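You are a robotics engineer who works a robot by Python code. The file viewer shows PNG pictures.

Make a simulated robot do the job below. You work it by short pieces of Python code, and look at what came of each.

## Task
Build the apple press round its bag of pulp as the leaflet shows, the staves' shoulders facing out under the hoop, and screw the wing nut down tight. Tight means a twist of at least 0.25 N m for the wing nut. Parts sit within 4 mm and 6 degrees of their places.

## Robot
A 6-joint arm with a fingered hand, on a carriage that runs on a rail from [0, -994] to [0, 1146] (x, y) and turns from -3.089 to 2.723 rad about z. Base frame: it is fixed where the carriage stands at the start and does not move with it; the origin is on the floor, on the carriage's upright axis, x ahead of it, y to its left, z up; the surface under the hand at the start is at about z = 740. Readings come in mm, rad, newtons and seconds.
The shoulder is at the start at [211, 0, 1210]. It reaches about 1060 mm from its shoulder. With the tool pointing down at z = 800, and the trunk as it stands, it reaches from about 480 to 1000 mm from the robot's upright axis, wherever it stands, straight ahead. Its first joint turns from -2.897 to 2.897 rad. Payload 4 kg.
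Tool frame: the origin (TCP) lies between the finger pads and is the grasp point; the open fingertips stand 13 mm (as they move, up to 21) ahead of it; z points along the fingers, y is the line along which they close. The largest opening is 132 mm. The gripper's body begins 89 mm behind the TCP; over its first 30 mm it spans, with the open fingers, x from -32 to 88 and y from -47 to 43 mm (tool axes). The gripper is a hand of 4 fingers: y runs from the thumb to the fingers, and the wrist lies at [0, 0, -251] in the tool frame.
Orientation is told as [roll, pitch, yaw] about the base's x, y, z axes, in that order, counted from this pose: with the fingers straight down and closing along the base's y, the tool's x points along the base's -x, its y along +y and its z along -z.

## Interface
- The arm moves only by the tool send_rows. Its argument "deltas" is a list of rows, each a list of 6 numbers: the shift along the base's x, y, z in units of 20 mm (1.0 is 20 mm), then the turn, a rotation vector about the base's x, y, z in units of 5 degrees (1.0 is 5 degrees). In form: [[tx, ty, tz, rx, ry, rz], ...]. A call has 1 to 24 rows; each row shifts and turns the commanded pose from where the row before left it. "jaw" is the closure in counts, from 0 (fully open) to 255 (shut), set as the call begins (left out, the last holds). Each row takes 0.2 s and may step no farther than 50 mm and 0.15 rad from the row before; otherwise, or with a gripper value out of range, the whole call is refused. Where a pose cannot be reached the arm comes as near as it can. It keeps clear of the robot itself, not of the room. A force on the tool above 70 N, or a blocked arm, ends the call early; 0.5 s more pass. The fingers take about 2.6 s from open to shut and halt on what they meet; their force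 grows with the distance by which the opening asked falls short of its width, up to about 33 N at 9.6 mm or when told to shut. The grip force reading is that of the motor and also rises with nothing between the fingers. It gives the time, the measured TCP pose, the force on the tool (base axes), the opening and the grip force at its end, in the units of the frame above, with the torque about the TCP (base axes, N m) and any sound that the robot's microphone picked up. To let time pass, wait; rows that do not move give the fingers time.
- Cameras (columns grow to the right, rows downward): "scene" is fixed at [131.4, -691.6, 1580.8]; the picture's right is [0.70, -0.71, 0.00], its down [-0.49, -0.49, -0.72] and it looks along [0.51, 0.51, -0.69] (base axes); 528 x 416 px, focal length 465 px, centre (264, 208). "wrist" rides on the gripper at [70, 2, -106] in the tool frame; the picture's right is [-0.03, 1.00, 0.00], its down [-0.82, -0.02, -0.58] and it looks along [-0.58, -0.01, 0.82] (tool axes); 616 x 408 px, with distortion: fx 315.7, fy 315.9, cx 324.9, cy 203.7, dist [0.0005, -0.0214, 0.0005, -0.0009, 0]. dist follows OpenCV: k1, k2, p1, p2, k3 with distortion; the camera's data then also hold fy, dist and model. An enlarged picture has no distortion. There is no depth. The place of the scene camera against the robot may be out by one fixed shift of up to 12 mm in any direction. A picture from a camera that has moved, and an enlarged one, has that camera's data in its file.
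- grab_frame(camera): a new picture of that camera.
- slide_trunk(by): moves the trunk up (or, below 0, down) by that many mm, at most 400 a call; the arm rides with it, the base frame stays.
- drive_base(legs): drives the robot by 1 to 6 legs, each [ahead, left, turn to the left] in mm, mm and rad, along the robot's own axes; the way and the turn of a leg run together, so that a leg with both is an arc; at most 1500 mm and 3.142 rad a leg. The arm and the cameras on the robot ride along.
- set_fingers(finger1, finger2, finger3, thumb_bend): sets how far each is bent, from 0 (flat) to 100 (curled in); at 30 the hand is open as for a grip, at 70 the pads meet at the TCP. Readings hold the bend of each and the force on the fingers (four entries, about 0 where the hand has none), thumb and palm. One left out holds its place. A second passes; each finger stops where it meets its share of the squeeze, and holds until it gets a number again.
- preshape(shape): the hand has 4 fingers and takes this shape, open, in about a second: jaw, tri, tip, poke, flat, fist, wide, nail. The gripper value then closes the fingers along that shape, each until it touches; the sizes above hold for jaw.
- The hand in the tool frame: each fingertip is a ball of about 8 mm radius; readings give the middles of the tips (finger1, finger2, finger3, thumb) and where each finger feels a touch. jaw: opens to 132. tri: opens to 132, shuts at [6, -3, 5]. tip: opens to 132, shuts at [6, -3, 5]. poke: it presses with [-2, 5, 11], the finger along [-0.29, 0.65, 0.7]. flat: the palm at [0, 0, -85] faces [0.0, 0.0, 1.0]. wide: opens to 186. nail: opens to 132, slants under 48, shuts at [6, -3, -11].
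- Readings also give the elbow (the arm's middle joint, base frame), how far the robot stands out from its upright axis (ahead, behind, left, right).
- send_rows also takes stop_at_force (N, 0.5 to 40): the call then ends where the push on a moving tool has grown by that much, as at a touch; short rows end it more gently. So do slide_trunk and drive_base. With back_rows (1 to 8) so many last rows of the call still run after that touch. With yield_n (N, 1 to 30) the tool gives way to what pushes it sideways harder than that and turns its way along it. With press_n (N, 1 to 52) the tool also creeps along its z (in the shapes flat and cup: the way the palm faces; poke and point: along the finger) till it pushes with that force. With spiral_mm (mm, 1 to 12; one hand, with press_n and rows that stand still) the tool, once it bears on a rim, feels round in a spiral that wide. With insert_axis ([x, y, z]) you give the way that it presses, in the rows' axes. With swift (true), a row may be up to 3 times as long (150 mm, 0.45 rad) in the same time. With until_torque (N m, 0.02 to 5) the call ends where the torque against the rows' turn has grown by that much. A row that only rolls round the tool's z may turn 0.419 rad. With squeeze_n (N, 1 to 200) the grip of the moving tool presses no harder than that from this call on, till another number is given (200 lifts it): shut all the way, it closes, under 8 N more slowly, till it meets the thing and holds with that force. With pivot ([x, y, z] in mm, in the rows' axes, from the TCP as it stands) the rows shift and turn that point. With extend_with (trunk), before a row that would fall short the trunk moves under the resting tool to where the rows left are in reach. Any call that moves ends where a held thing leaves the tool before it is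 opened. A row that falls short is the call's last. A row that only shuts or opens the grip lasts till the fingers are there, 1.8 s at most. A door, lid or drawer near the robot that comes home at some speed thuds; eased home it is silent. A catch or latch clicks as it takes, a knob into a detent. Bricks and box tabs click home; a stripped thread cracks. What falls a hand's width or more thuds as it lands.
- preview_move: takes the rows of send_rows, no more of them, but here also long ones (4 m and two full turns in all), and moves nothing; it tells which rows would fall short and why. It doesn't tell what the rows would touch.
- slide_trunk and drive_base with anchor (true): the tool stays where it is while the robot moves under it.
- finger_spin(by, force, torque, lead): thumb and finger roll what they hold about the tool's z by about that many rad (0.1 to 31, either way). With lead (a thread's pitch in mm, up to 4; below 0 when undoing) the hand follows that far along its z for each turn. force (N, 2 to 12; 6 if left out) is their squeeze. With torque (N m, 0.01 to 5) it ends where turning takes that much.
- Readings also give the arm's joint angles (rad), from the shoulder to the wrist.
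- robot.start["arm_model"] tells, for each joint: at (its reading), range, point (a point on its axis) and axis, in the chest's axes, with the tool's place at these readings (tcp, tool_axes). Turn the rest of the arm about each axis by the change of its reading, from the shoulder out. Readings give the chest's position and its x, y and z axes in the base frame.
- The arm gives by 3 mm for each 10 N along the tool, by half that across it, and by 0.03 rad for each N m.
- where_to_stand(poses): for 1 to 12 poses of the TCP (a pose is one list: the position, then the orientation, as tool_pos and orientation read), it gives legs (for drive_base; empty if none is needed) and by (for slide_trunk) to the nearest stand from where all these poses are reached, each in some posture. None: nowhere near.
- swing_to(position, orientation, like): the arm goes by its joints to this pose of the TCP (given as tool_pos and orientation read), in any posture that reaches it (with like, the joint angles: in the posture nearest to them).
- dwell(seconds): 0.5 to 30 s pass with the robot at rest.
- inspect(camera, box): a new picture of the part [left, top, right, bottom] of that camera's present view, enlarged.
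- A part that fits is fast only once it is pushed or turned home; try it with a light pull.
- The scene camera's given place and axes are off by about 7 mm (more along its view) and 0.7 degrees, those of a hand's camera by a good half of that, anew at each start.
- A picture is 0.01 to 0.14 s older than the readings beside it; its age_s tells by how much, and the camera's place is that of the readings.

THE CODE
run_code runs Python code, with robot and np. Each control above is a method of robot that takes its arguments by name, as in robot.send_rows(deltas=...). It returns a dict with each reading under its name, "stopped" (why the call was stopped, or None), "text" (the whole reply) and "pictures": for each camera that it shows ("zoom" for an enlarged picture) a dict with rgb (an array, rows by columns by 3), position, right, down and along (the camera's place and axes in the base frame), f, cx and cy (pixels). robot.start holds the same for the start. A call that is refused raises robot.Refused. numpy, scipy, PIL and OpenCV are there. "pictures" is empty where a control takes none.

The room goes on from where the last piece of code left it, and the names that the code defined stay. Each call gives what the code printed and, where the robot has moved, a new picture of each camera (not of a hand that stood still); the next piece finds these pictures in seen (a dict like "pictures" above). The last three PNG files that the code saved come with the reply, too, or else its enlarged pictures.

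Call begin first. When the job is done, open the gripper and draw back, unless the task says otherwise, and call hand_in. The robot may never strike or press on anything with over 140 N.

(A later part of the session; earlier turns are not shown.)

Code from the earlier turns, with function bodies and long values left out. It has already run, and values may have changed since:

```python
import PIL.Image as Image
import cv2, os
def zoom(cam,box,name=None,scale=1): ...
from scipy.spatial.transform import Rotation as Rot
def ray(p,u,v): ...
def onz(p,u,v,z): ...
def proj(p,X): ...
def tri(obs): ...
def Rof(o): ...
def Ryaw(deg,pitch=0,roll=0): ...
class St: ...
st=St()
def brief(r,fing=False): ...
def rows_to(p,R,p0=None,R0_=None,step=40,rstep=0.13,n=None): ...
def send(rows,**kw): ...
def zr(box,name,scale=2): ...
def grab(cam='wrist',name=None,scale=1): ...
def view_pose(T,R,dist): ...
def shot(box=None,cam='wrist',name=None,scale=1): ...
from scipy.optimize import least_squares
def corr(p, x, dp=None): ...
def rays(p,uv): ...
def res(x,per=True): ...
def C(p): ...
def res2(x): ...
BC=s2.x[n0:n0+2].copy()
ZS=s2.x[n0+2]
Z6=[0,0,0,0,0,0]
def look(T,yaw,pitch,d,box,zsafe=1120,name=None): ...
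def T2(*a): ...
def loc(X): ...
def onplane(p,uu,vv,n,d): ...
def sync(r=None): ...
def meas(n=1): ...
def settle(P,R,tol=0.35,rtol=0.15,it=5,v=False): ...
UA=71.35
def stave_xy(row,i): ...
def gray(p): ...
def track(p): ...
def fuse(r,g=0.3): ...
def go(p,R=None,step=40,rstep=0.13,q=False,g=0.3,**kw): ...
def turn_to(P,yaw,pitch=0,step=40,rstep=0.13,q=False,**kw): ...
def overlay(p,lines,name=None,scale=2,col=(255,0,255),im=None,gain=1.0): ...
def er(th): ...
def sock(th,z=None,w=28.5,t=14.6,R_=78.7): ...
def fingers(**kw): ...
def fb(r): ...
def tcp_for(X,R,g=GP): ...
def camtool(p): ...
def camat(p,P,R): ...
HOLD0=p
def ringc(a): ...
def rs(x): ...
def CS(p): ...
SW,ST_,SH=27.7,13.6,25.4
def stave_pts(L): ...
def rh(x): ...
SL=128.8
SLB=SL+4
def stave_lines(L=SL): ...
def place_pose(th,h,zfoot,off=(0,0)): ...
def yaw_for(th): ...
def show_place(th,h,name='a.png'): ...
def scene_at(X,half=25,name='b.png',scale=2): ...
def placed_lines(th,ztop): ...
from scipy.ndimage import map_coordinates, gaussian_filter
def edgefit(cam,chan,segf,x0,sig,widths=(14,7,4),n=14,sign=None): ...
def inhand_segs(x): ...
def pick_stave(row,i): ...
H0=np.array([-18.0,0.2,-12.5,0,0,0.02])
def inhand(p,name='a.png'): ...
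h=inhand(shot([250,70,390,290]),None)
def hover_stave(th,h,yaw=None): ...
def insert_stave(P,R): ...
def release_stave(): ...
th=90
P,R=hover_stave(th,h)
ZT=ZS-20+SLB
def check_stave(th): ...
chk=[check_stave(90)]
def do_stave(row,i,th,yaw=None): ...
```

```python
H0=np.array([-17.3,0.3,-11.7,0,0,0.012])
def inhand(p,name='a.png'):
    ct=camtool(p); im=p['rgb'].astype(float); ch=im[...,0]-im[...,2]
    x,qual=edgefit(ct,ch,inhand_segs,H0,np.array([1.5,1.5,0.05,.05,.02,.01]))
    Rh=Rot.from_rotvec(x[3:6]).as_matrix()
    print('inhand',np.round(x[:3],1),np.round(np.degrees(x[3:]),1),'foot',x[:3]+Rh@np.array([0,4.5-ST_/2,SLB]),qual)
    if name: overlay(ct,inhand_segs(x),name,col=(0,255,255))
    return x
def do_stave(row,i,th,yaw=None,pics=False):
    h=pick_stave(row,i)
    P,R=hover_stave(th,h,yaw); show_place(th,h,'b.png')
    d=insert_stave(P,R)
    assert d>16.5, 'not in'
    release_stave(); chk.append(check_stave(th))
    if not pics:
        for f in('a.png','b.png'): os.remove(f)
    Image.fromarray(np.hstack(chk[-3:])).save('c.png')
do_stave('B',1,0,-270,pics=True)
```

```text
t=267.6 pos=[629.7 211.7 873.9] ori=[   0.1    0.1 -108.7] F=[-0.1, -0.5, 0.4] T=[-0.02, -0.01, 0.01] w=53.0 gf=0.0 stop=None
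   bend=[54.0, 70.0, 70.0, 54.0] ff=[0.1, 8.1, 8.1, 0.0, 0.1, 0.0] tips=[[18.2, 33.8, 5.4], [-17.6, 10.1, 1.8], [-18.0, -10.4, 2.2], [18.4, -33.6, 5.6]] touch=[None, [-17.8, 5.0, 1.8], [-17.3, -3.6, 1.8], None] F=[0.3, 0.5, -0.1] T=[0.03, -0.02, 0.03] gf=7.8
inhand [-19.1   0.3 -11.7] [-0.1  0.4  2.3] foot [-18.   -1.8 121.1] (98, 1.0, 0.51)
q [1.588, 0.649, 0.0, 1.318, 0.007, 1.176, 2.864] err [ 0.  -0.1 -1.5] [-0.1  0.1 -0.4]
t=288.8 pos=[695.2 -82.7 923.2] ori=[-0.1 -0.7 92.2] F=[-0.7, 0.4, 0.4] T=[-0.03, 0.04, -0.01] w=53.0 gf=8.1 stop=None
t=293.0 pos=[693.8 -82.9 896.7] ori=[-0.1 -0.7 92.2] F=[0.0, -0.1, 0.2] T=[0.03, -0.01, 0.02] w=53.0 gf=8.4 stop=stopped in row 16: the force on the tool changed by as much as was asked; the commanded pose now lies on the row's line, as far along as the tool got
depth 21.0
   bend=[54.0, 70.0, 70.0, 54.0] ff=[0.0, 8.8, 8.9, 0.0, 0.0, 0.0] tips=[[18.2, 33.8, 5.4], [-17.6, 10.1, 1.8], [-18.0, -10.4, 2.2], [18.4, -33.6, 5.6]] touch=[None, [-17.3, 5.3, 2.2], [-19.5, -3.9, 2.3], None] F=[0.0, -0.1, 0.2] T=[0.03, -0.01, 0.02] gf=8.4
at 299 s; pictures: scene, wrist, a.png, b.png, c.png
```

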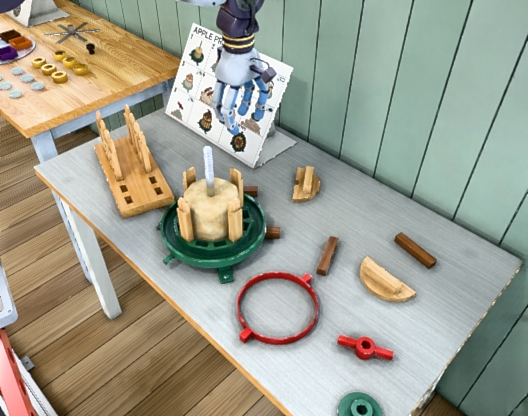

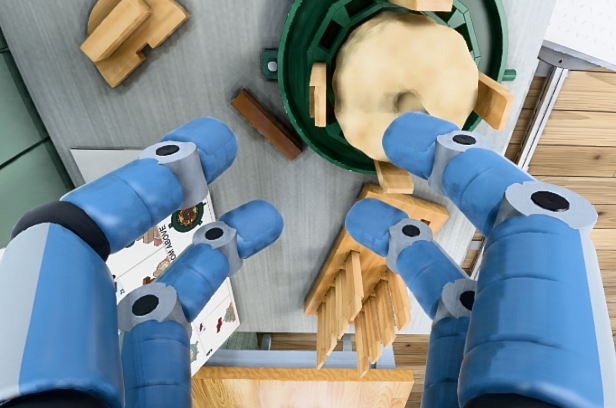

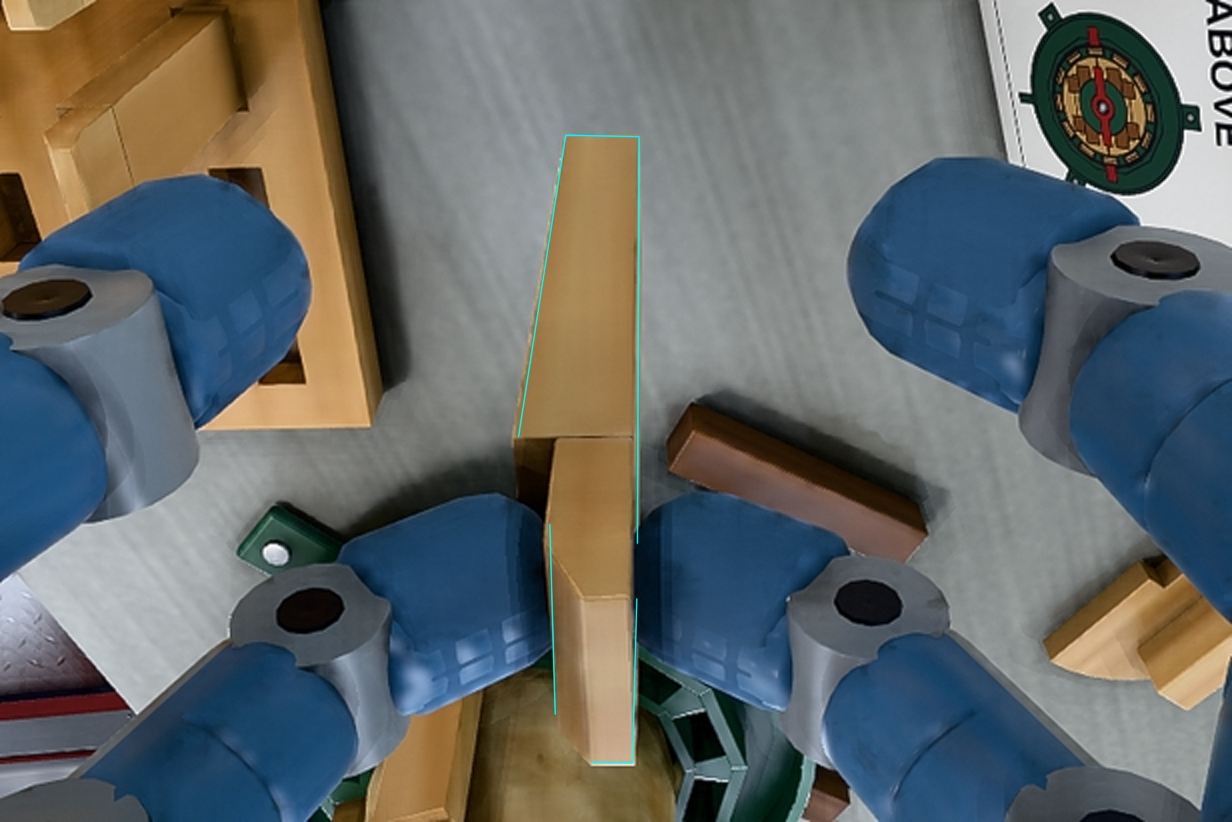

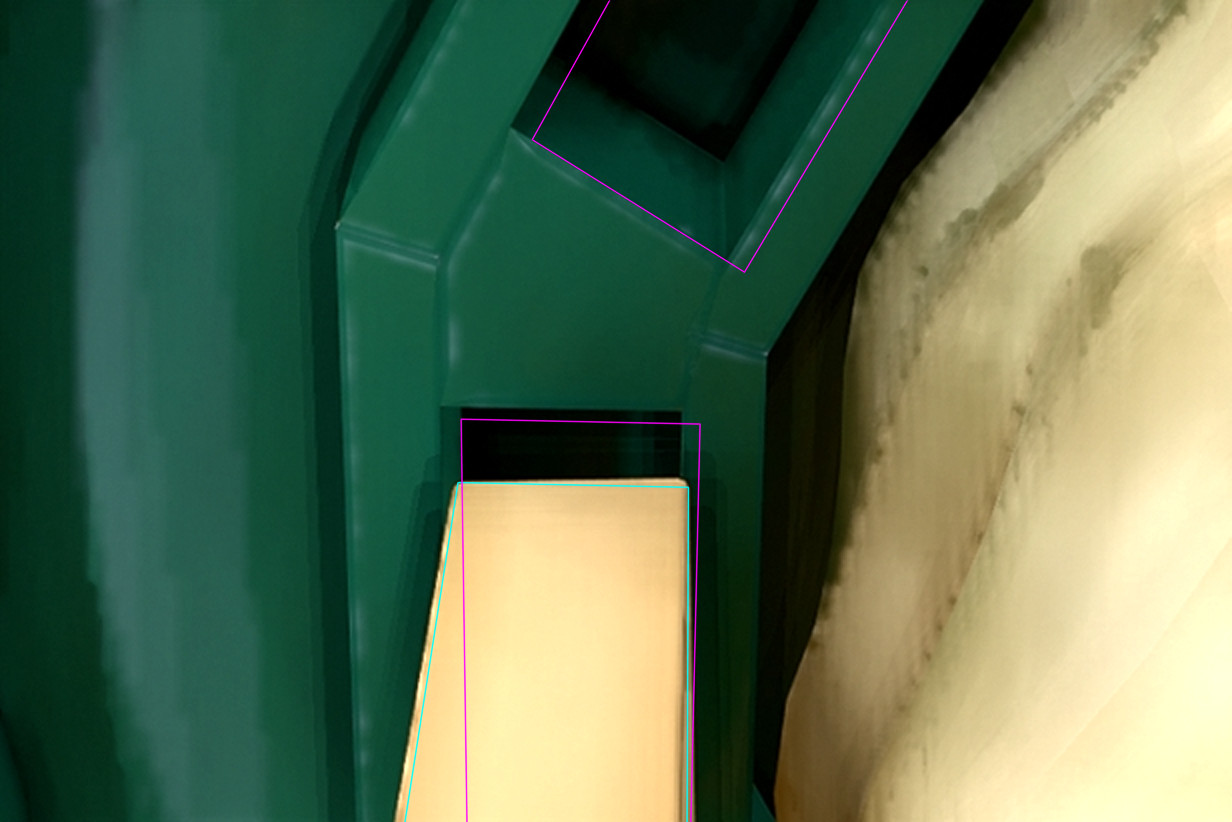

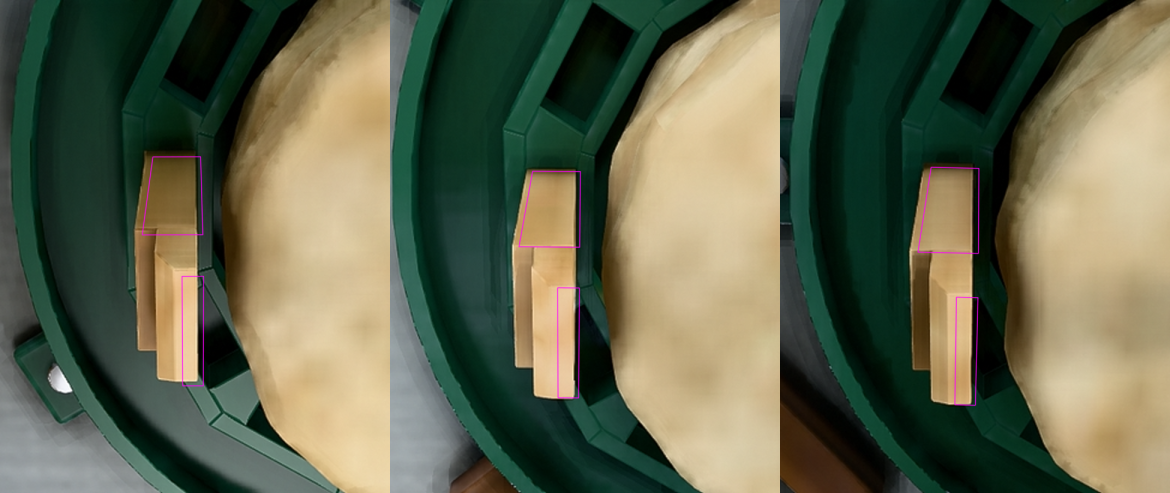

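```python
RS=79.1
def place_pose(th,h,zfoot,off=(0,0)):
    ys=-er(th); zs=np.array([0,0,-1.]); Rs=np.stack([np.cross(ys,zs),ys,zs],1)
    Rh=Rot.from_rotvec(h[3:6]).as_matrix(); Rt=Rs@Rh.T
    foot=h[:3]+Rh@np.array([0,4.5-ST_/2,SLB])
    return np.r_[BC+off,zfoot]+er(th)*RS+er(th-90)*0.4-Rt@foot, Rt
do_stave('A',2,150)
do_stave('B',2,240)
```

```text
t=306.7 pos=[569.1 286.3 872.9] ori=[   0.1    0.1 -108.7] F=[-1.1, -0.4, 0.0] T=[0.0, -0.03, 0.01] w=53.0 gf=0.1 stop=None
   bend=[54.0, 70.0, 70.0, 54.0] ff=[0.1, 7.1, 7.2, 0.0, 0.0, 0.1] tips=[[18.2, 33.8, 5.4], [-17.6, 10.1, 2.1], [-18.1, -10.7, 2.5], [18.4, -33.6, 5.6]] touch=[None, [-17.9, 5.3, 1.3], [-18.3, -4.2, 1.7], None] F=[0.1, 0.3, 0.9] T=[0.01, 0.01, -0.01] gf=7.4
inhand [-20.4  -0.  -11.7] [-0.6  0.9  1.2] foot [-18.3  -1.  121.1] (98, 1.04, 0.49)
q [1.494, 0.332, 0.0, 1.85, -0.014, 0.972, 0.361] err [ 0.8  1.  -2.1] [-0.1 -0.   0. ]
t=324.7 pos=[560.9  -6.6 924.4] ori=[  -0.5   -0.9 -118.8] F=[-0.1, 0.4, -0.7] T=[0.05, -0.03, 0.01] w=53.0 gf=7.1 stop=None
t=329.2 pos=[561.1  -7.1 896.6] ori=[  -0.4   -0.9 -118.8] F=[0.3, -0.2, 1.5] T=[0.01, 0.02, 0.01] w=53.0 gf=8.7 stop=stopped in row 17: the force on the tool changed by as much as was asked; the commanded pose now lies on the row's line, as far along as the tool got
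depth 20.9
   bend=[54.0, 70.0, 70.0, 54.0] ff=[0.1, 8.2, 8.0, 0.1, 0.1, 0.1] tips=[[18.2, 33.8, 5.4], [-17.6, 10.1, 2.1], [-18.1, -10.7, 2.5], [18.4, -33.6, 5.6]] touch=[None, [-18.2, 4.9, 1.3], [-17.2, -3.7, 1.9], None] F=[0.3, -0.2, 1.5] T=[0.01, 0.02, 0.01] gf=8.7
t=339.6 pos=[644.8 260.4 875.2] ori=[  -0.1   -0.1 -108.9] F=[0.2, 0.0, 0.6] T=[0.01, 0.0, 0.01] w=53.0 gf=0.1 stop=None
   bend=[54.0, 70.0, 70.0, 54.0] ff=[0.0, 7.3, 7.3, 0.0, 0.1, 0.0] tips=[[18.2, 33.8, 5.4], [-17.9, 9.9, 2.4], [-17.5, -10.3, 1.6], [18.4, -33.6, 5.6]] touch=[None, [-17.7, 4.3, 2.5], [-18.2, -4.3, 2.3], None] F=[-1.0, 0.3, -0.5] T=[-0.01, 0.02, -0.01] gf=6.9
inhand [-18.6   0.1 -11.7] [-0.3  0.4  2.7] foot [-17.6  -1.4 121.1] (97, 0.89, 0.55)
q [1.71, 0.387, 0.0, 1.766, -0.01, 0.981, -1.449] err [-0.1 -0.7 -1.2] [-0.  -0.1 -0.4]
t=357.7 pos=[ 562.2 -120.9  924.5] ori=[ -0.3  -0.6 -27.1] F=[0.2, -0.3, -0.2] T=[-0.02, 0.03, -0.03] w=53.0 gf=7.3 stop=None
t=361.9 pos=[ 562.4 -122.4  897.5] ori=[ -0.3  -0.7 -27.1] F=[0.2, 0.1, 1.2] T=[-0.04, -0.02, -0.04] w=53.0 gf=7.7 stop=stopped in row 16: the force on the tool changed by as much as was asked; the commanded pose now lies on the row's line, as far along as the tool got
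depth 20.2
   bend=[54.0, 70.0, 70.0, 54.0] ff=[0.0, 8.3, 8.1, 0.1, 0.0, 0.0] tips=[[18.2, 33.8, 5.4], [-17.9, 9.9, 2.4], [-17.5, -10.3, 1.6], [18.4, -33.6, 5.6]] touch=[None, [-17.9, 4.9, 2.2], [-18.7, -4.1, 2.0], None] F=[0.2, 0.1, 1.2] T=[-0.04, -0.02, -0.04] gf=7.7
at 368 s; pictures: scene, wrist, c.png
```

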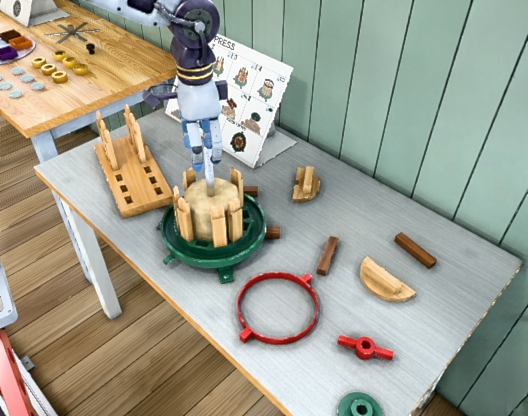

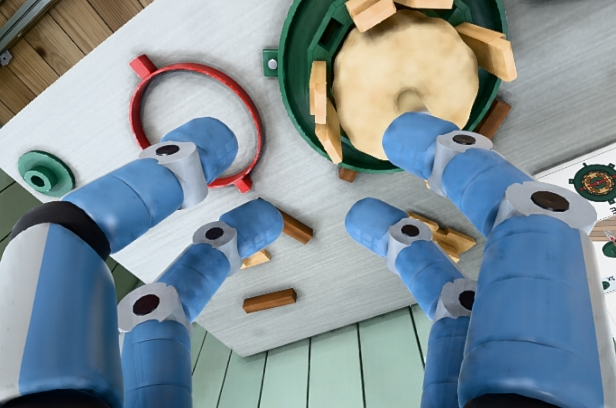

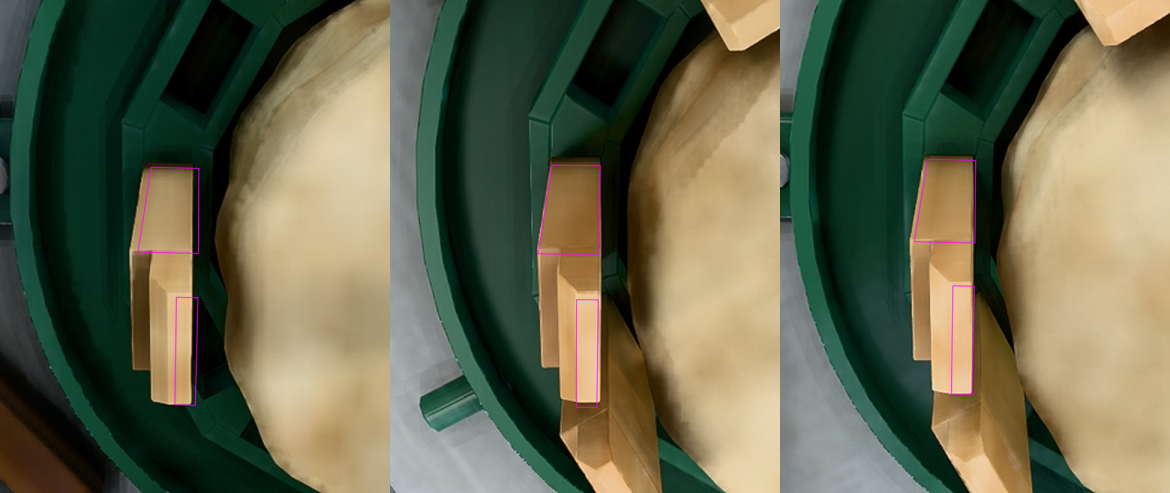

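```python
do_stave('A',3,60)
do_stave('B',3,330)
```

```text
t=373.8 pos=[586.4 331.8 873.3] ori=[   0.1    0.2 -108.7] F=[0.4, 0.2, -0.3] T=[0.03, 0.01, 0.01] w=53.0 gf=0.1 stop=None
   bend=[54.0, 70.0, 70.0, 54.0] ff=[0.1, 7.4, 7.4, 0.1, 0.0, 0.0] tips=[[18.2, 33.8, 5.4], [-17.5, 9.5, 2.3], [-17.9, -9.5, 2.1], [18.4, -33.6, 5.6]] touch=[None, [-18.0, 4.0, 2.2], [-18.0, -5.1, 1.8], None] F=[-0.1, 0.1, -0.2] T=[-0.01, -0.02, 0.01] gf=7.5
inhand [-17.6   0.1 -11.7] [-0.2 -0.2  3.3] foot [-18.   -1.9 121.1] (94, 1.01, 0.49)
q [1.473, 0.562, 0.0, 1.477, 0.003, 1.103, 1.909] err [ 0.5 -1.  -0.7] [ 0.1  0.3 -0. ]
t=393.3 pos=[671.4  -5.5 923.7] ori=[  0.    0.6 153.1] F=[0.3, -0.5, -0.6] T=[0.01, -0.01, -0.01] w=53.0 gf=7.5 stop=None
t=397.5 pos=[672.   -5.3 896.9] ori=[ -0.5   0.4 153.1] F=[-0.7, -0.1, 0.7] T=[0.01, 0.04, -0.01] w=53.0 gf=7.3 stop=stopped in row 16: the force on the tool changed by as much as was asked; the commanded pose now lies on the row's line, as far along as the tool got
depth 21.0
   bend=[54.0, 70.0, 70.0, 54.0] ff=[0.0, 8.4, 8.2, 0.0, 0.0, 0.1] tips=[[18.2, 33.8, 5.4], [-17.5, 9.5, 2.3], [-17.9, -9.5, 2.1], [18.4, -33.6, 5.6]] touch=[None, [-18.6, 4.4, 2.0], [-19.1, -4.7, 2.4], None] F=[-0.7, -0.1, 0.7] T=[0.01, 0.04, -0.01] gf=7.3
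t=409.5 pos=[662.5 308.1 873. ] ori=[   0.1   -0.2 -108.8] F=[0.6, -0.1, 0.0] T=[0.0, 0.01, -0.02] w=53.0 gf=0.0 stop=None
   bend=[54.0, 70.0, 70.0, 54.0] ff=[0.0, 7.3, 7.2, 0.1, 0.0, 0.0] tips=[[18.2, 33.8, 5.4], [-18.0, 10.3, 1.8], [-18.8, -10.5, 1.9], [18.4, -33.6, 5.6]] touch=[None, [-17.6, 5.0, 1.9], [-18.2, -4.5, 1.4], None] F=[0.9, 0.2, 0.2] T=[0.02, 0.01, -0.01] gf=7.3
inhand [-18.7   0.4 -11.7] [-0.   0.6  2.7] foot [-17.3  -1.9 121.1] (95, 0.53, 0.65)
q [1.649, 0.623, 0.0, 1.363, 0.009, 1.152, -2.971] err [-1.  -0.1  1. ] [-0.2 -0.  -0.1]
t=430.9 pos=[ 675.1 -119.2  922. ] ori=[-0.2 -0.4 62.6] F=[-0.1, 0.3, -0.5] T=[0.02, 0.01, 0.04] w=53.0 gf=7.6 stop=None
t=435.1 pos=[ 674.8 -119.3  897.5] ori=[-0.1 -0.5 62.9] F=[0.5, 0.5, 0.9] T=[0.0, -0.01, -0.03] w=53.0 gf=8.0 stop=stopped in row 16: the force on the tool changed by as much as was asked; the commanded pose now lies on the row's line, as far along as the tool got
depth 20.1
   bend=[54.0, 70.0, 70.0, 54.0] ff=[0.1, 8.3, 8.3, 0.0, 0.1, 0.1] tips=[[18.2, 33.8, 5.4], [-18.0, 10.3, 1.8], [-18.8, -10.5, 1.9], [18.4, -33.6, 5.6]] touch=[None, [-17.4, 5.0, 1.7], [-19.3, -4.1, 2.5], None] F=[0.5, 0.5, 0.9] T=[0.0, -0.01, -0.03] gf=8.0
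at 441 s; pictures: scene, wrist, c.png
```

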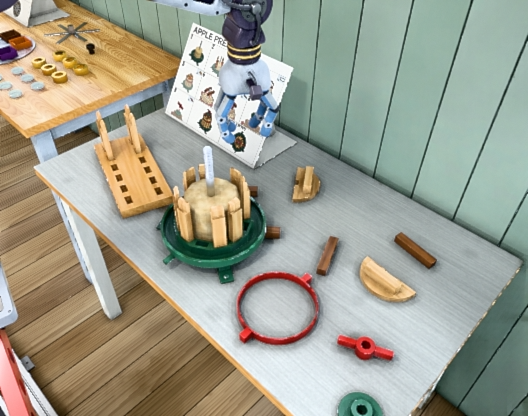

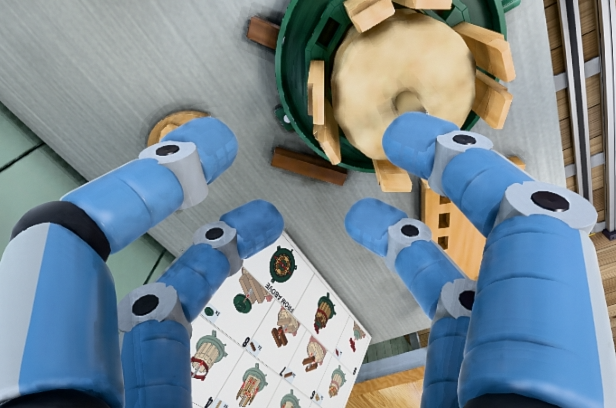

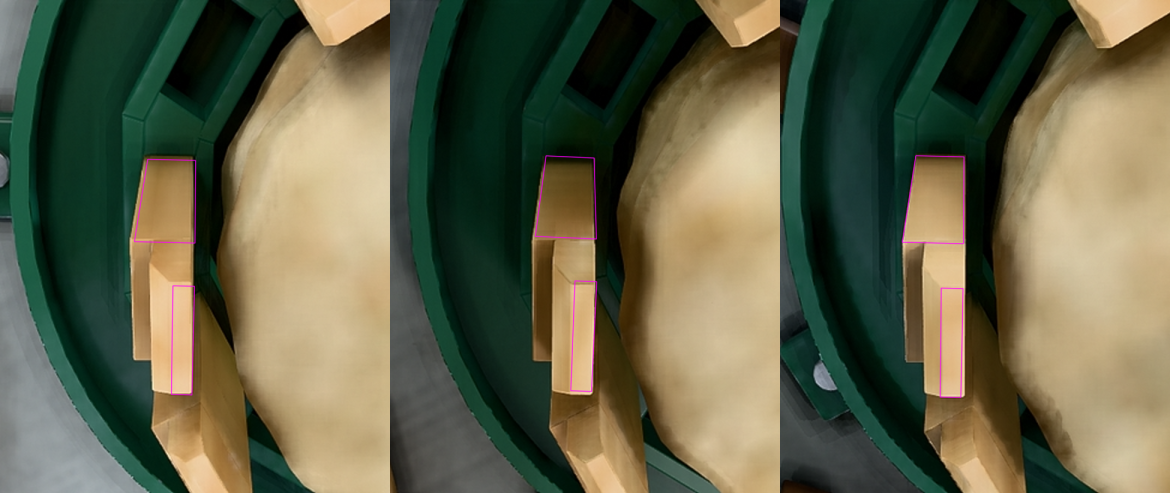

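```python
th=210
h=pick_stave('A',4); os.remove('a.png')
P,R=hover_stave(th,h); d=insert_stave(P,R)
scene_at(np.r_[BC,ZS+90]+er(th)*60,45);
```

```text
t=449.1 pos=[602.6 379.4 873.2] ori=[   0.3    0.1 -108.9] F=[0.9, -0.5, 0.7] T=[-0.01, 0.01, -0.01] w=53.0 gf=0.0 stop=None
   bend=[54.0, 70.0, 70.0, 54.0] ff=[0.0, 7.1, 7.3, 0.0, 0.0, 0.1] tips=[[18.2, 33.8, 5.4], [-18.7, 9.6, 1.8], [-18.2, -9.9, 1.7], [18.4, -33.6, 5.6]] touch=[None, [-18.4, 4.7, 2.5], [-17.8, -4.0, 2.0], None] F=[0.3, 0.1, 0.8] T=[0.0, 0.03, -0.01] gf=7.6
inhand [-18.4   0.1 -11.7] [0.3 0.2 1.9] foot [-18.   -2.8 121.1] (98, 0.78, 0.67)
q [1.669, 0.325, 0.0, 1.864, 0.009, 0.948, -0.887] err [ 1.2 -0.4 -1.4] [ 0.2 -0.2  0.3]
t=468.0 pos=[540.5 -88.  922. ] ori=[  0.5  -0.1 -58.4] F=[0.4, -0.3, -0.4] T=[0.0, -0.01, -0.01] w=53.0 gf=7.4 stop=None
t=471.5 pos=[542.3 -87.2 897.2] ori=[  0.5  -0.1 -58.4] F=[0.2, 0.3, -0.4] T=[-0.01, 0.0, -0.02] w=53.0 gf=8.1 stop=stopped in row 15: the force on the tool changed by as much as was asked; the commanded pose now lies on the row's line, as far along as the tool got
depth 20.5
   bend=[54.0, 70.0, 70.0, 54.0] ff=[0.0, 8.4, 8.3, 0.1, 0.0, 0.0] tips=[[18.2, 33.8, 5.4], [-18.7, 9.6, 1.8], [-18.2, -9.9, 1.7], [18.4, -33.6, 5.6]] touch=[None, [-18.6, 4.6, 1.4], [-17.8, -3.2, 1.7], None] F=[0.2, 0.3, -0.4] T=[-0.01, 0.0, -0.02] gf=8.1
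at 471 s; pictures: scene, wrist, b.png
```

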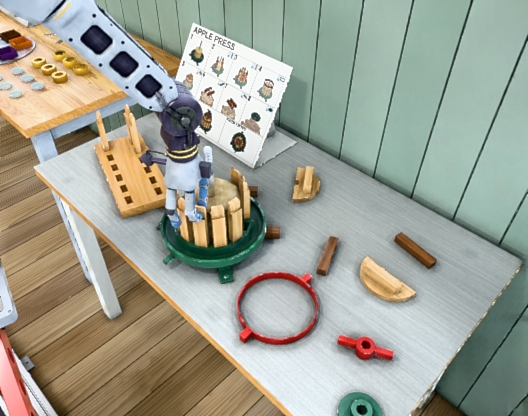

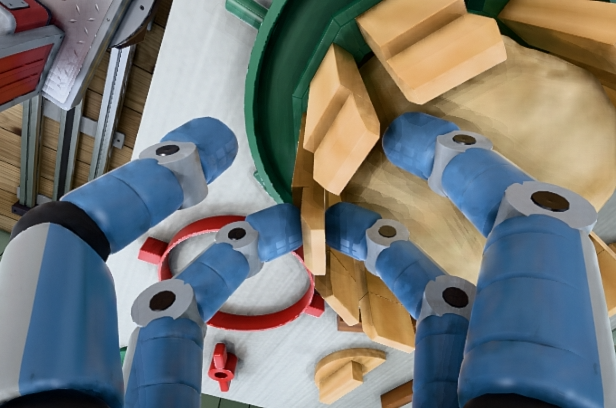

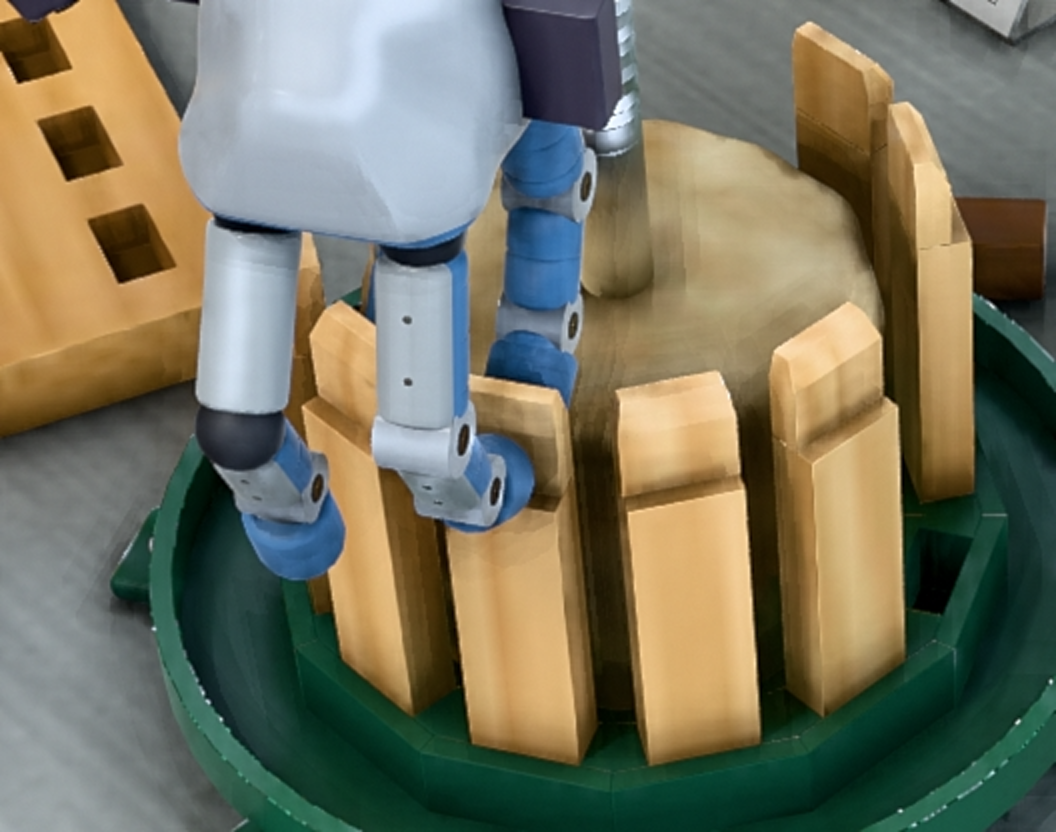

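```python
release_stave()
do_stave('B',4,300)
do_stave('A',5,120)
```

```text
t=482.6 pos=[677.2 353.  875.1] ori=[  -0.2    0.1 -108.6] F=[-0.5, -0.1, 0.8] T=[0.0, -0.01, -0.03] w=53.0 gf=0.0 stop=None
   bend=[54.0, 70.0, 70.0, 54.0] ff=[0.0, 8.2, 8.2, 0.1, 0.1, 0.1] tips=[[18.2, 33.8, 5.4], [-18.6, 10.2, 2.3], [-18.5, -10.0, 1.6], [18.4, -33.6, 5.6]] touch=[None, [-17.6, 4.0, 2.0], [-17.8, -4.9, 1.1], None] F=[-0.3, 0.8, 0.4] T=[0.01, 0.01, -0.04] gf=8.0
inhand [-16.    0.2 -11.7] [ 0.3 -0.6  1.9] foot [-17.3  -2.8 121.1] (98, 0.69, 0.77)
q [1.693, 0.567, 0.0, 1.463, -0.003, 1.115, -2.475] err [-0.6 -0.  -1.9] [-0.  -0.4  0. ]
t=502.9 pos=[ 640.3 -138.7  923.5] ori=[ 0.3  0.6 32. ] F=[-0.4, 0.0, -0.5] T=[0.02, -0.02, 0.03] w=53.0 gf=8.0 stop=None
t=507.0 pos=[ 642.  -139.3  898.4] ori=[ 0.3  0.6 32. ] F=[0.5, 1.0, 0.4] T=[0.01, 0.0, 0.03] w=53.0 gf=8.6 stop=stopped in row 15: the force on the tool changed by as much as was asked; the commanded pose now lies on the row's line, as far along as the tool got
depth 19.6
   bend=[54.0, 70.0, 70.0, 54.0] ff=[0.0, 8.5, 8.6, 0.0, 0.0, 0.0] tips=[[18.2, 33.8, 5.4], [-18.6, 10.2, 2.3], [-18.5, -10.0, 1.6], [18.4, -33.6, 5.6]] touch=[None, [-17.6, 4.7, 2.4], [-18.2, -4.1, 2.2], None] F=[0.5, 1.0, 0.4] T=[0.01, 0.0, 0.03] gf=8.6
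t=520.5 pos=[618.4 426.9 874.5] ori=[   0.1    0.2 -108.6] F=[0.0, -0.3, -0.6] T=[0.01, 0.01, 0.02] w=53.0 gf=0.1 stop=None
   bend=[54.0, 70.0, 70.0, 54.0] ff=[0.0, 8.2, 8.3, 0.1, 0.0, 0.0] tips=[[18.2, 33.8, 5.4], [-18.3, 10.3, 2.3], [-17.7, -10.5, 1.5], [18.4, -33.6, 5.6]] touch=[None, [-18.4, 5.3, 1.8], [-17.5, -4.0, 2.3], None] F=[-0.2, 0.4, 0.6] T=[0.02, -0.02, -0.01] gf=8.2
inhand [-17.9   0.  -11.7] [-0.7  0.   4.2] foot [-17.7  -0.5 121.1] (94, 0.91, 0.53)
q [1.459, 0.391, 0.0, 1.754, 0.007, 1.005, 0.857] err [-0.1 -0.5  1.2] [-0.3 -0.  -0.1]
t=538.6 pos=[594.8  12.1 924.4] ori=[  -0.6   -0.1 -145.9] F=[-0.5, -0.3, 0.0] T=[0.01, -0.03, -0.01] w=53.0 gf=7.7 stop=None
t=542.8 pos=[594.1  12.4 896.9] ori=[  -0.5   -0.1 -145.9] F=[0.1, -0.2, 0.3] T=[0.01, -0.03, -0.03] w=53.0 gf=8.8 stop=stopped in row 16: the force on the tool changed by as much as was asked; the commanded pose now lies on the row's line, as far along as the tool got
depth 20.9
   bend=[54.0, 70.0, 70.0, 54.0] ff=[0.1, 8.6, 8.6, 0.0, 0.1, 0.0] tips=[[18.2, 33.8, 5.4], [-18.3, 10.5, 1.1], [-17.7, -10.5, 1.5], [18.4, -33.6, 5.6]] touch=[None, [-17.8, 4.6, 0.6], [-18.6, -5.0, 1.2], None] F=[0.1, -0.2, 0.3] T=[0.01, -0.03, -0.03] gf=8.8
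at 549 s; pictures: scene, wrist, c.png
```

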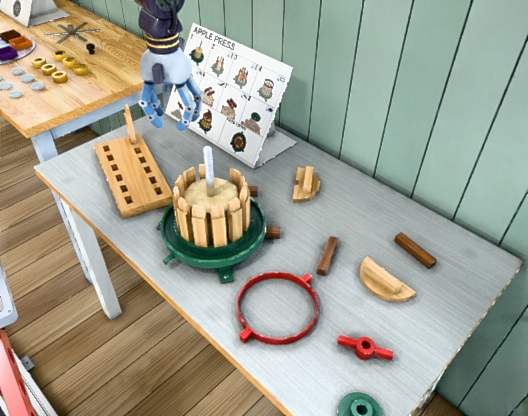

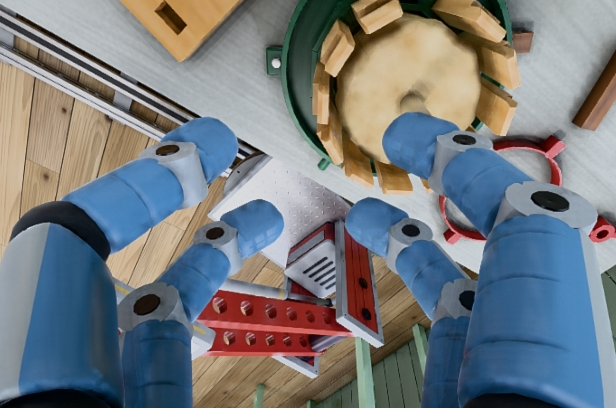

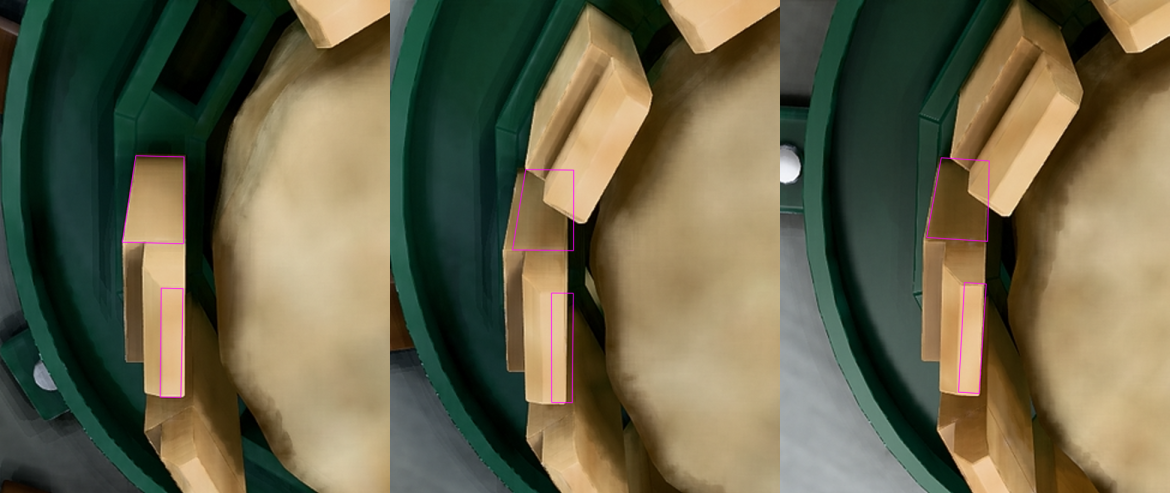

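```python
do_stave('B',5,30)
os.remove('c.png')
go([st.p[0],st.p[1],1120],q=True)
turn_to([600,-60,1130],-90,0)
send([Z6],jaw=0)
R=Ryaw(-90,35); Pv=view_pose([*BC,900],R,330); print(Pv)
go(Pv,R); 
RING=shot([215,110,435,295]); overlay(C(RING),[L for t in range(0,360,30) for L in placed_lines(t,ZT)[4:]],'a.png');
```

```text
t=554.6 pos=[693.6 402.8 875.1] ori=[  -0.1    0.1 -108.5] F=[-0.1, 0.9, 0.3] T=[0.04, 0.01, 0.03] w=53.0 gf=0.1 stop=None
   bend=[54.0, 70.0, 70.0, 54.0] ff=[0.0, 7.1, 7.2, 0.0, 0.0, 0.0] tips=[[18.2, 33.8, 5.4], [-18.2, 10.1, 2.1], [-18.0, -9.5, 2.0], [18.4, -33.6, 5.6]] touch=[None, [-18.2, 5.7, 2.2], [-17.9, -3.5, 2.3], None] F=[-0.1, 0.0, 0.4] T=[-0.02, -0.04, 0.03] gf=7.1
inhand [-17.3   0.2 -11.7] [-0.6 -0.2  2.4] foot [-17.8  -0.8 121.1] (97, 0.98, 0.52)
q [1.52, 0.618, 0.0, 1.374, -0.002, 1.138, 2.403] err [ 0.4  0.8 -0.7] [-0.3 -0.   0.1]
t=574.8 pos=[692.1 -40.1 923.8] ori=[ -0.4   0.1 122.5] F=[-1.2, 0.2, -0.5] T=[-0.02, 0.06, -0.02] w=53.0 gf=6.9 stop=None
t=578.8 pos=[693.6 -39.3 897.9] ori=[ -0.4   0.  122.5] F=[0.9, -0.3, 0.3] T=[0.02, -0.01, -0.02] w=53.0 gf=7.9 stop=stopped in row 15: the force on the tool changed by as much as was asked; the commanded pose now lies on the row's line, as far along as the tool got
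depth 20.0
   bend=[54.0, 70.0, 70.0, 54.0] ff=[0.0, 8.2, 8.3, 0.0, 0.1, 0.0] tips=[[18.2, 33.8, 5.4], [-18.2, 10.1, 2.1], [-18.0, -9.5, 2.0], [18.4, -33.6, 5.6]] touch=[None, [-18.5, 5.1, 3.0], [-19.2, -4.1, 2.1], None] F=[0.9, -0.3, 0.3] T=[0.02, -0.01, -0.02] gf=7.9
t=589.9 pos=[ 600.1  -60.2 1129.4] ori=[ -0.2  -0.2 -89.9] F=[0.7, -0.2, 0.2] T=[0.02, 0.01, 0.01] w=53.0 gf=0.0 stop=None
[ 621.1  -59.  1103.2]
t=593.3 pos=[ 620.2  -59.8 1104.9] ori=[  0.1  35.2 -89.9] F=[0.6, 0.4, 0.3] T=[0.05, 0.0, -0.01] w=132.2 gf=0.0 stop=None
at 594 s; pictures: scene, wrist, a.png
```

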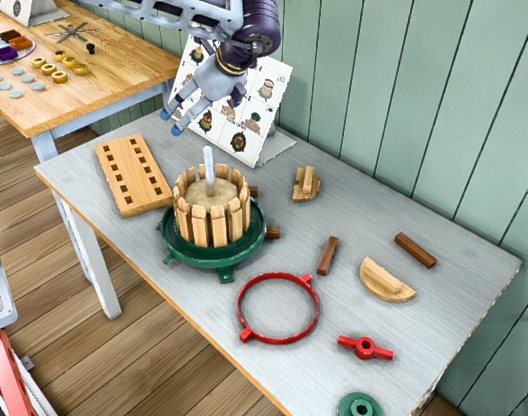

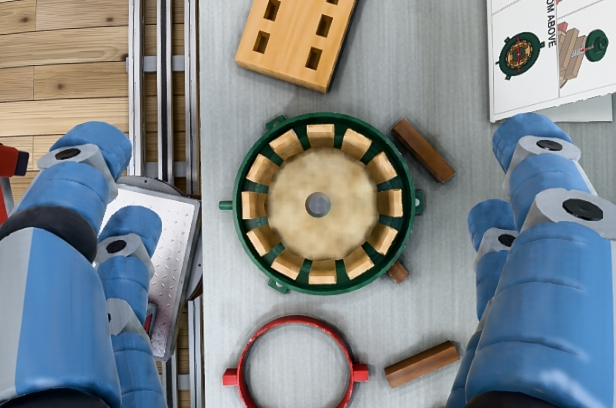

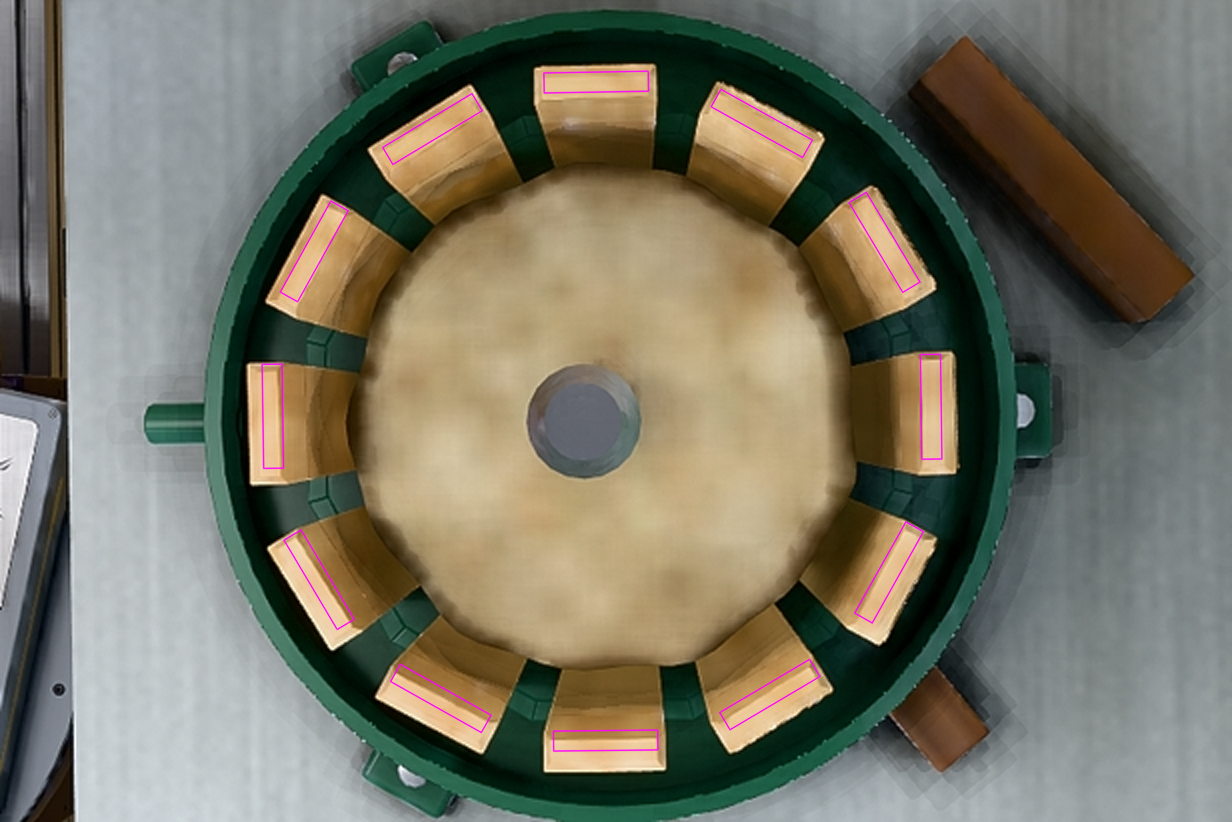

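```python
go([600,-150,1130],q=True)
R=Ryaw(-90,35); Pv=view_pose([560,-315,750],R,380); go([Pv[0],Pv[1],1110],q=True); go(Pv,R)
HP1=shot([200,110,450,300],name='a.png',scale=2)
go([Pv[0],Pv[1],1080],q=True)
R=Ryaw(0,5); Pv=view_pose([560,-315,750],R,360); print(Pv)
turn_to([Pv[0],Pv[1],1080],0,5); go(Pv)
HP2=shot([200,110,450,300],name='b.png',scale=2)
```

```text
t=597.5 pos=[ 562.2 -307.4 1004. ] ori=[ -0.3  35.1 -90.4] F=[-0.4, -0.3, 0.8] T=[0.0, -0.03, 0.02] w=132.2 gf=0.1 stop=None
[ 439.1 -310.6  949.5]
t=602.2 pos=[ 440.7 -311.  1080. ] ori=[-0.4  4.9  0.3] F=[0.6, -0.2, -0.1] T=[-0.02, 0.03, -0.01] w=132.2 gf=0.1 stop=None
t=603.5 pos=[ 437.1 -310.9  948.9] ori=[-0.2  5.   0.1] F=[0.5, 0.3, 0.3] T=[0.0, -0.01, 0.02] w=132.2 gf=0.0 stop=None
at 604 s; pictures: scene, wrist, a.png, b.png
```

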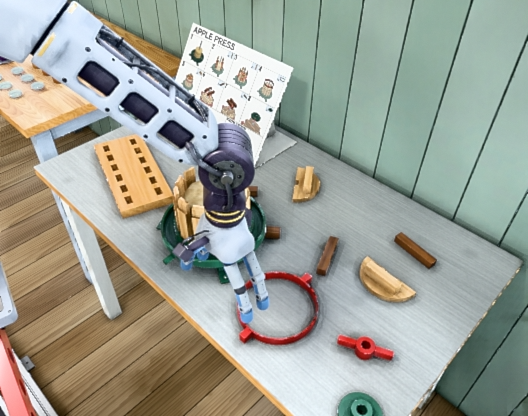

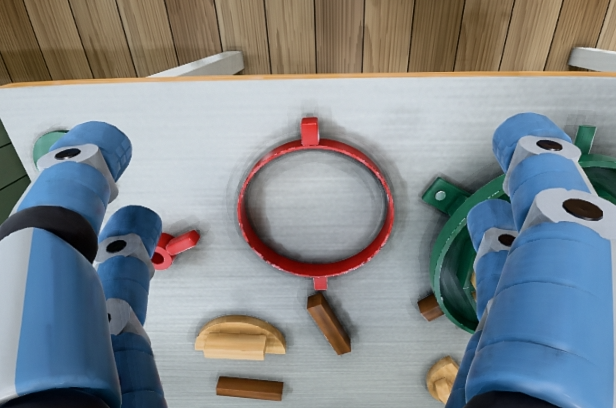

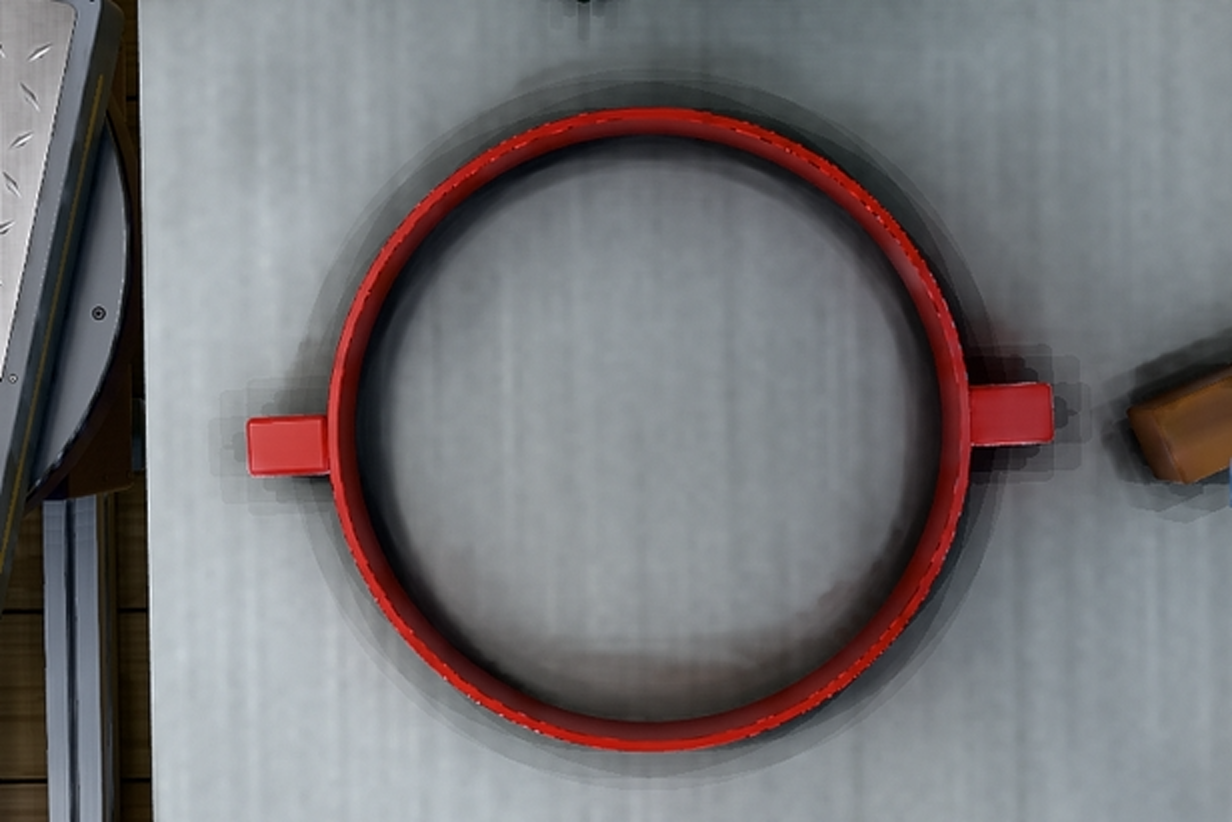

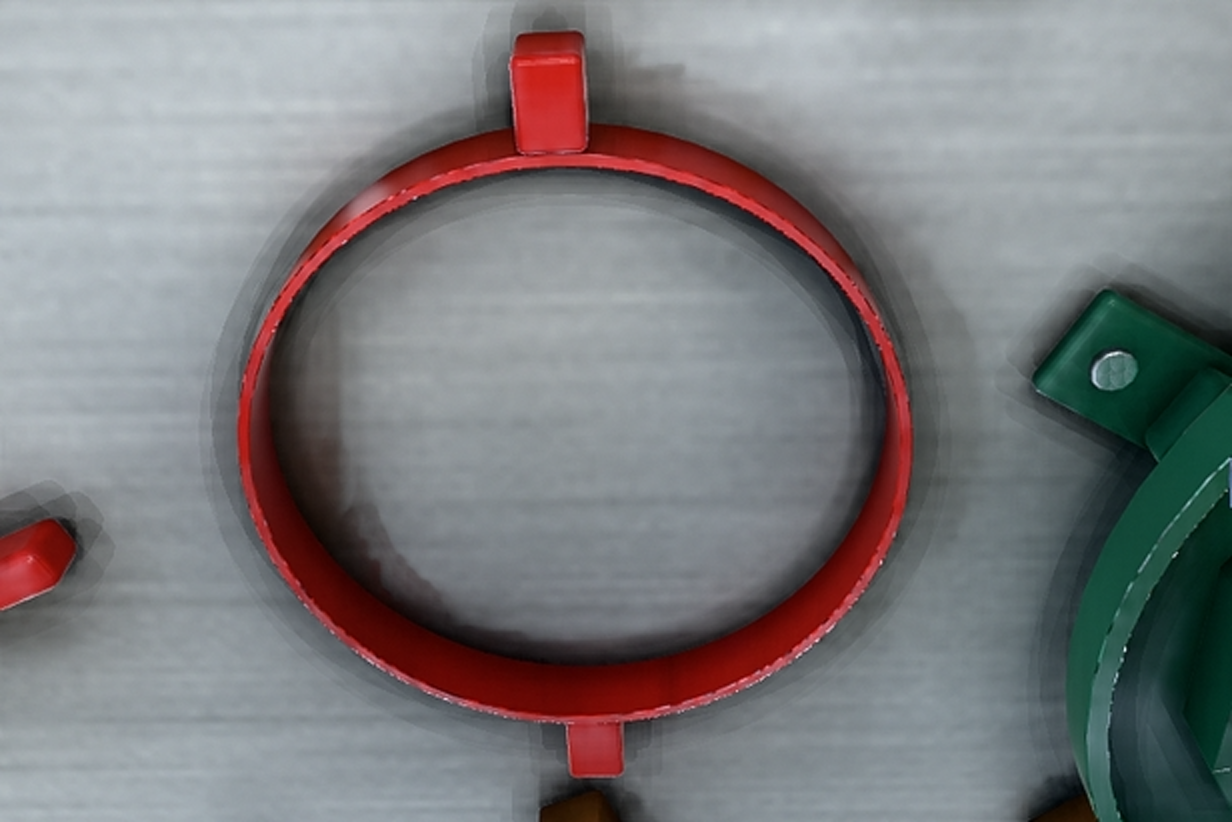

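```python
a_,b_=C(HP1),C(HP2)
L1=T2((a_,247,448),(b_,546,55)); L2=T2((a_,1053,412),(b_,596,777)); print(L1,L2)
zh=(L1[0][2]+L2[0][2])/2
def circ(P):
    A=np.c_[2*P[:,:2],np.ones(len(P))]; s_=np.linalg.lstsq(A,(P[:,:2]**2).sum(1),rcond=None)[0]; return s_[:2],np.sqrt(s_[2]+s_[:2]@s_[:2])
print('outer',circ(np.array([onz(a_,x/2,y/2,zh) for x,y in [(650,108),(650,752),(328,415),(970,446)]])))
for z in (738,740,742): print('inner bottom',z,circ(np.array([onz(a_,x/2,y/2,z) for x,y in [(650,136),(650,722),(357,430),(942,430)]])), onz(b_,550/2,31/2,z),onz(b_,590/2,666/2,z))
print([onz(a_,x/2,y/2,zh) for x,y in [(247,418),(249,477),(1052,382),(1054,442)]])
print('wall',[onz(a_,x/2,y/2,zh) for x,y in [(650,108),(650,119)]])
```

```text
(array([ 463.2, -324.2,  758.4]), [0.19, 0.19]) (array([ 679.6, -318. ,  759.2]), [0.25, 0.25])
outer (array([ 571.5, -321.2]), np.float64(86.33464950304891))
inner bottom 738 (array([ 571.8, -321.4]), np.float64(83.03911580973663)) [ 463.4 -324.2  738. ] [ 655.  -319.9  738. ]
inner bottom 740 (array([ 571.8, -321.3]), np.float64(82.60958085255777)) [ 462.9 -324.   740. ] [ 653.2 -319.8  740. ]
inner bottom 742 (array([ 571.8, -321.3]), np.float64(82.18004589537878)) [ 462.4 -323.9  742. ] [ 651.5 -319.7  742. ]
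[array([ 463.4, -316.3,  758.8]), array([ 463.7, -332.2,  758.8]), array([ 679.5, -309.7,  758.8]), array([ 679.9, -325.8,  758.8])]
wall [array([ 573.4, -234.7,  758.8]), array([ 573.3, -237.7,  758.8])]
at 604 s; pictures: none, as the robot has not moved
```

```python
HC=np.array([571.6,-321.2]); HA=1.65
turn_to([520,-330,1000],-45,0)
p=scene_at(st.p+[0,0,70],70,None)
def tl(pts): return st.p+np.array(pts,float)@st.R.T
lines=[tl([(x,0,-200),(x,0,20)]) for x in(-75,-50,-25,0,25,50,75,100)]+[tl([(-75,0,z),(100,0,z)]) for z in(0,-50,-100,-150,-200)]
overlay(CS(p),lines,'a.png');
```

```text
t=605.7 pos=[ 519.1 -330.  1000. ] ori=[ -0.1  -0.1 -45. ] F=[-0.4, 0.5, -0.2] T=[-0.03, -0.03, 0.04] w=132.2 gf=0.0 stop=None
at 606 s; pictures: scene, wrist, a.png
```

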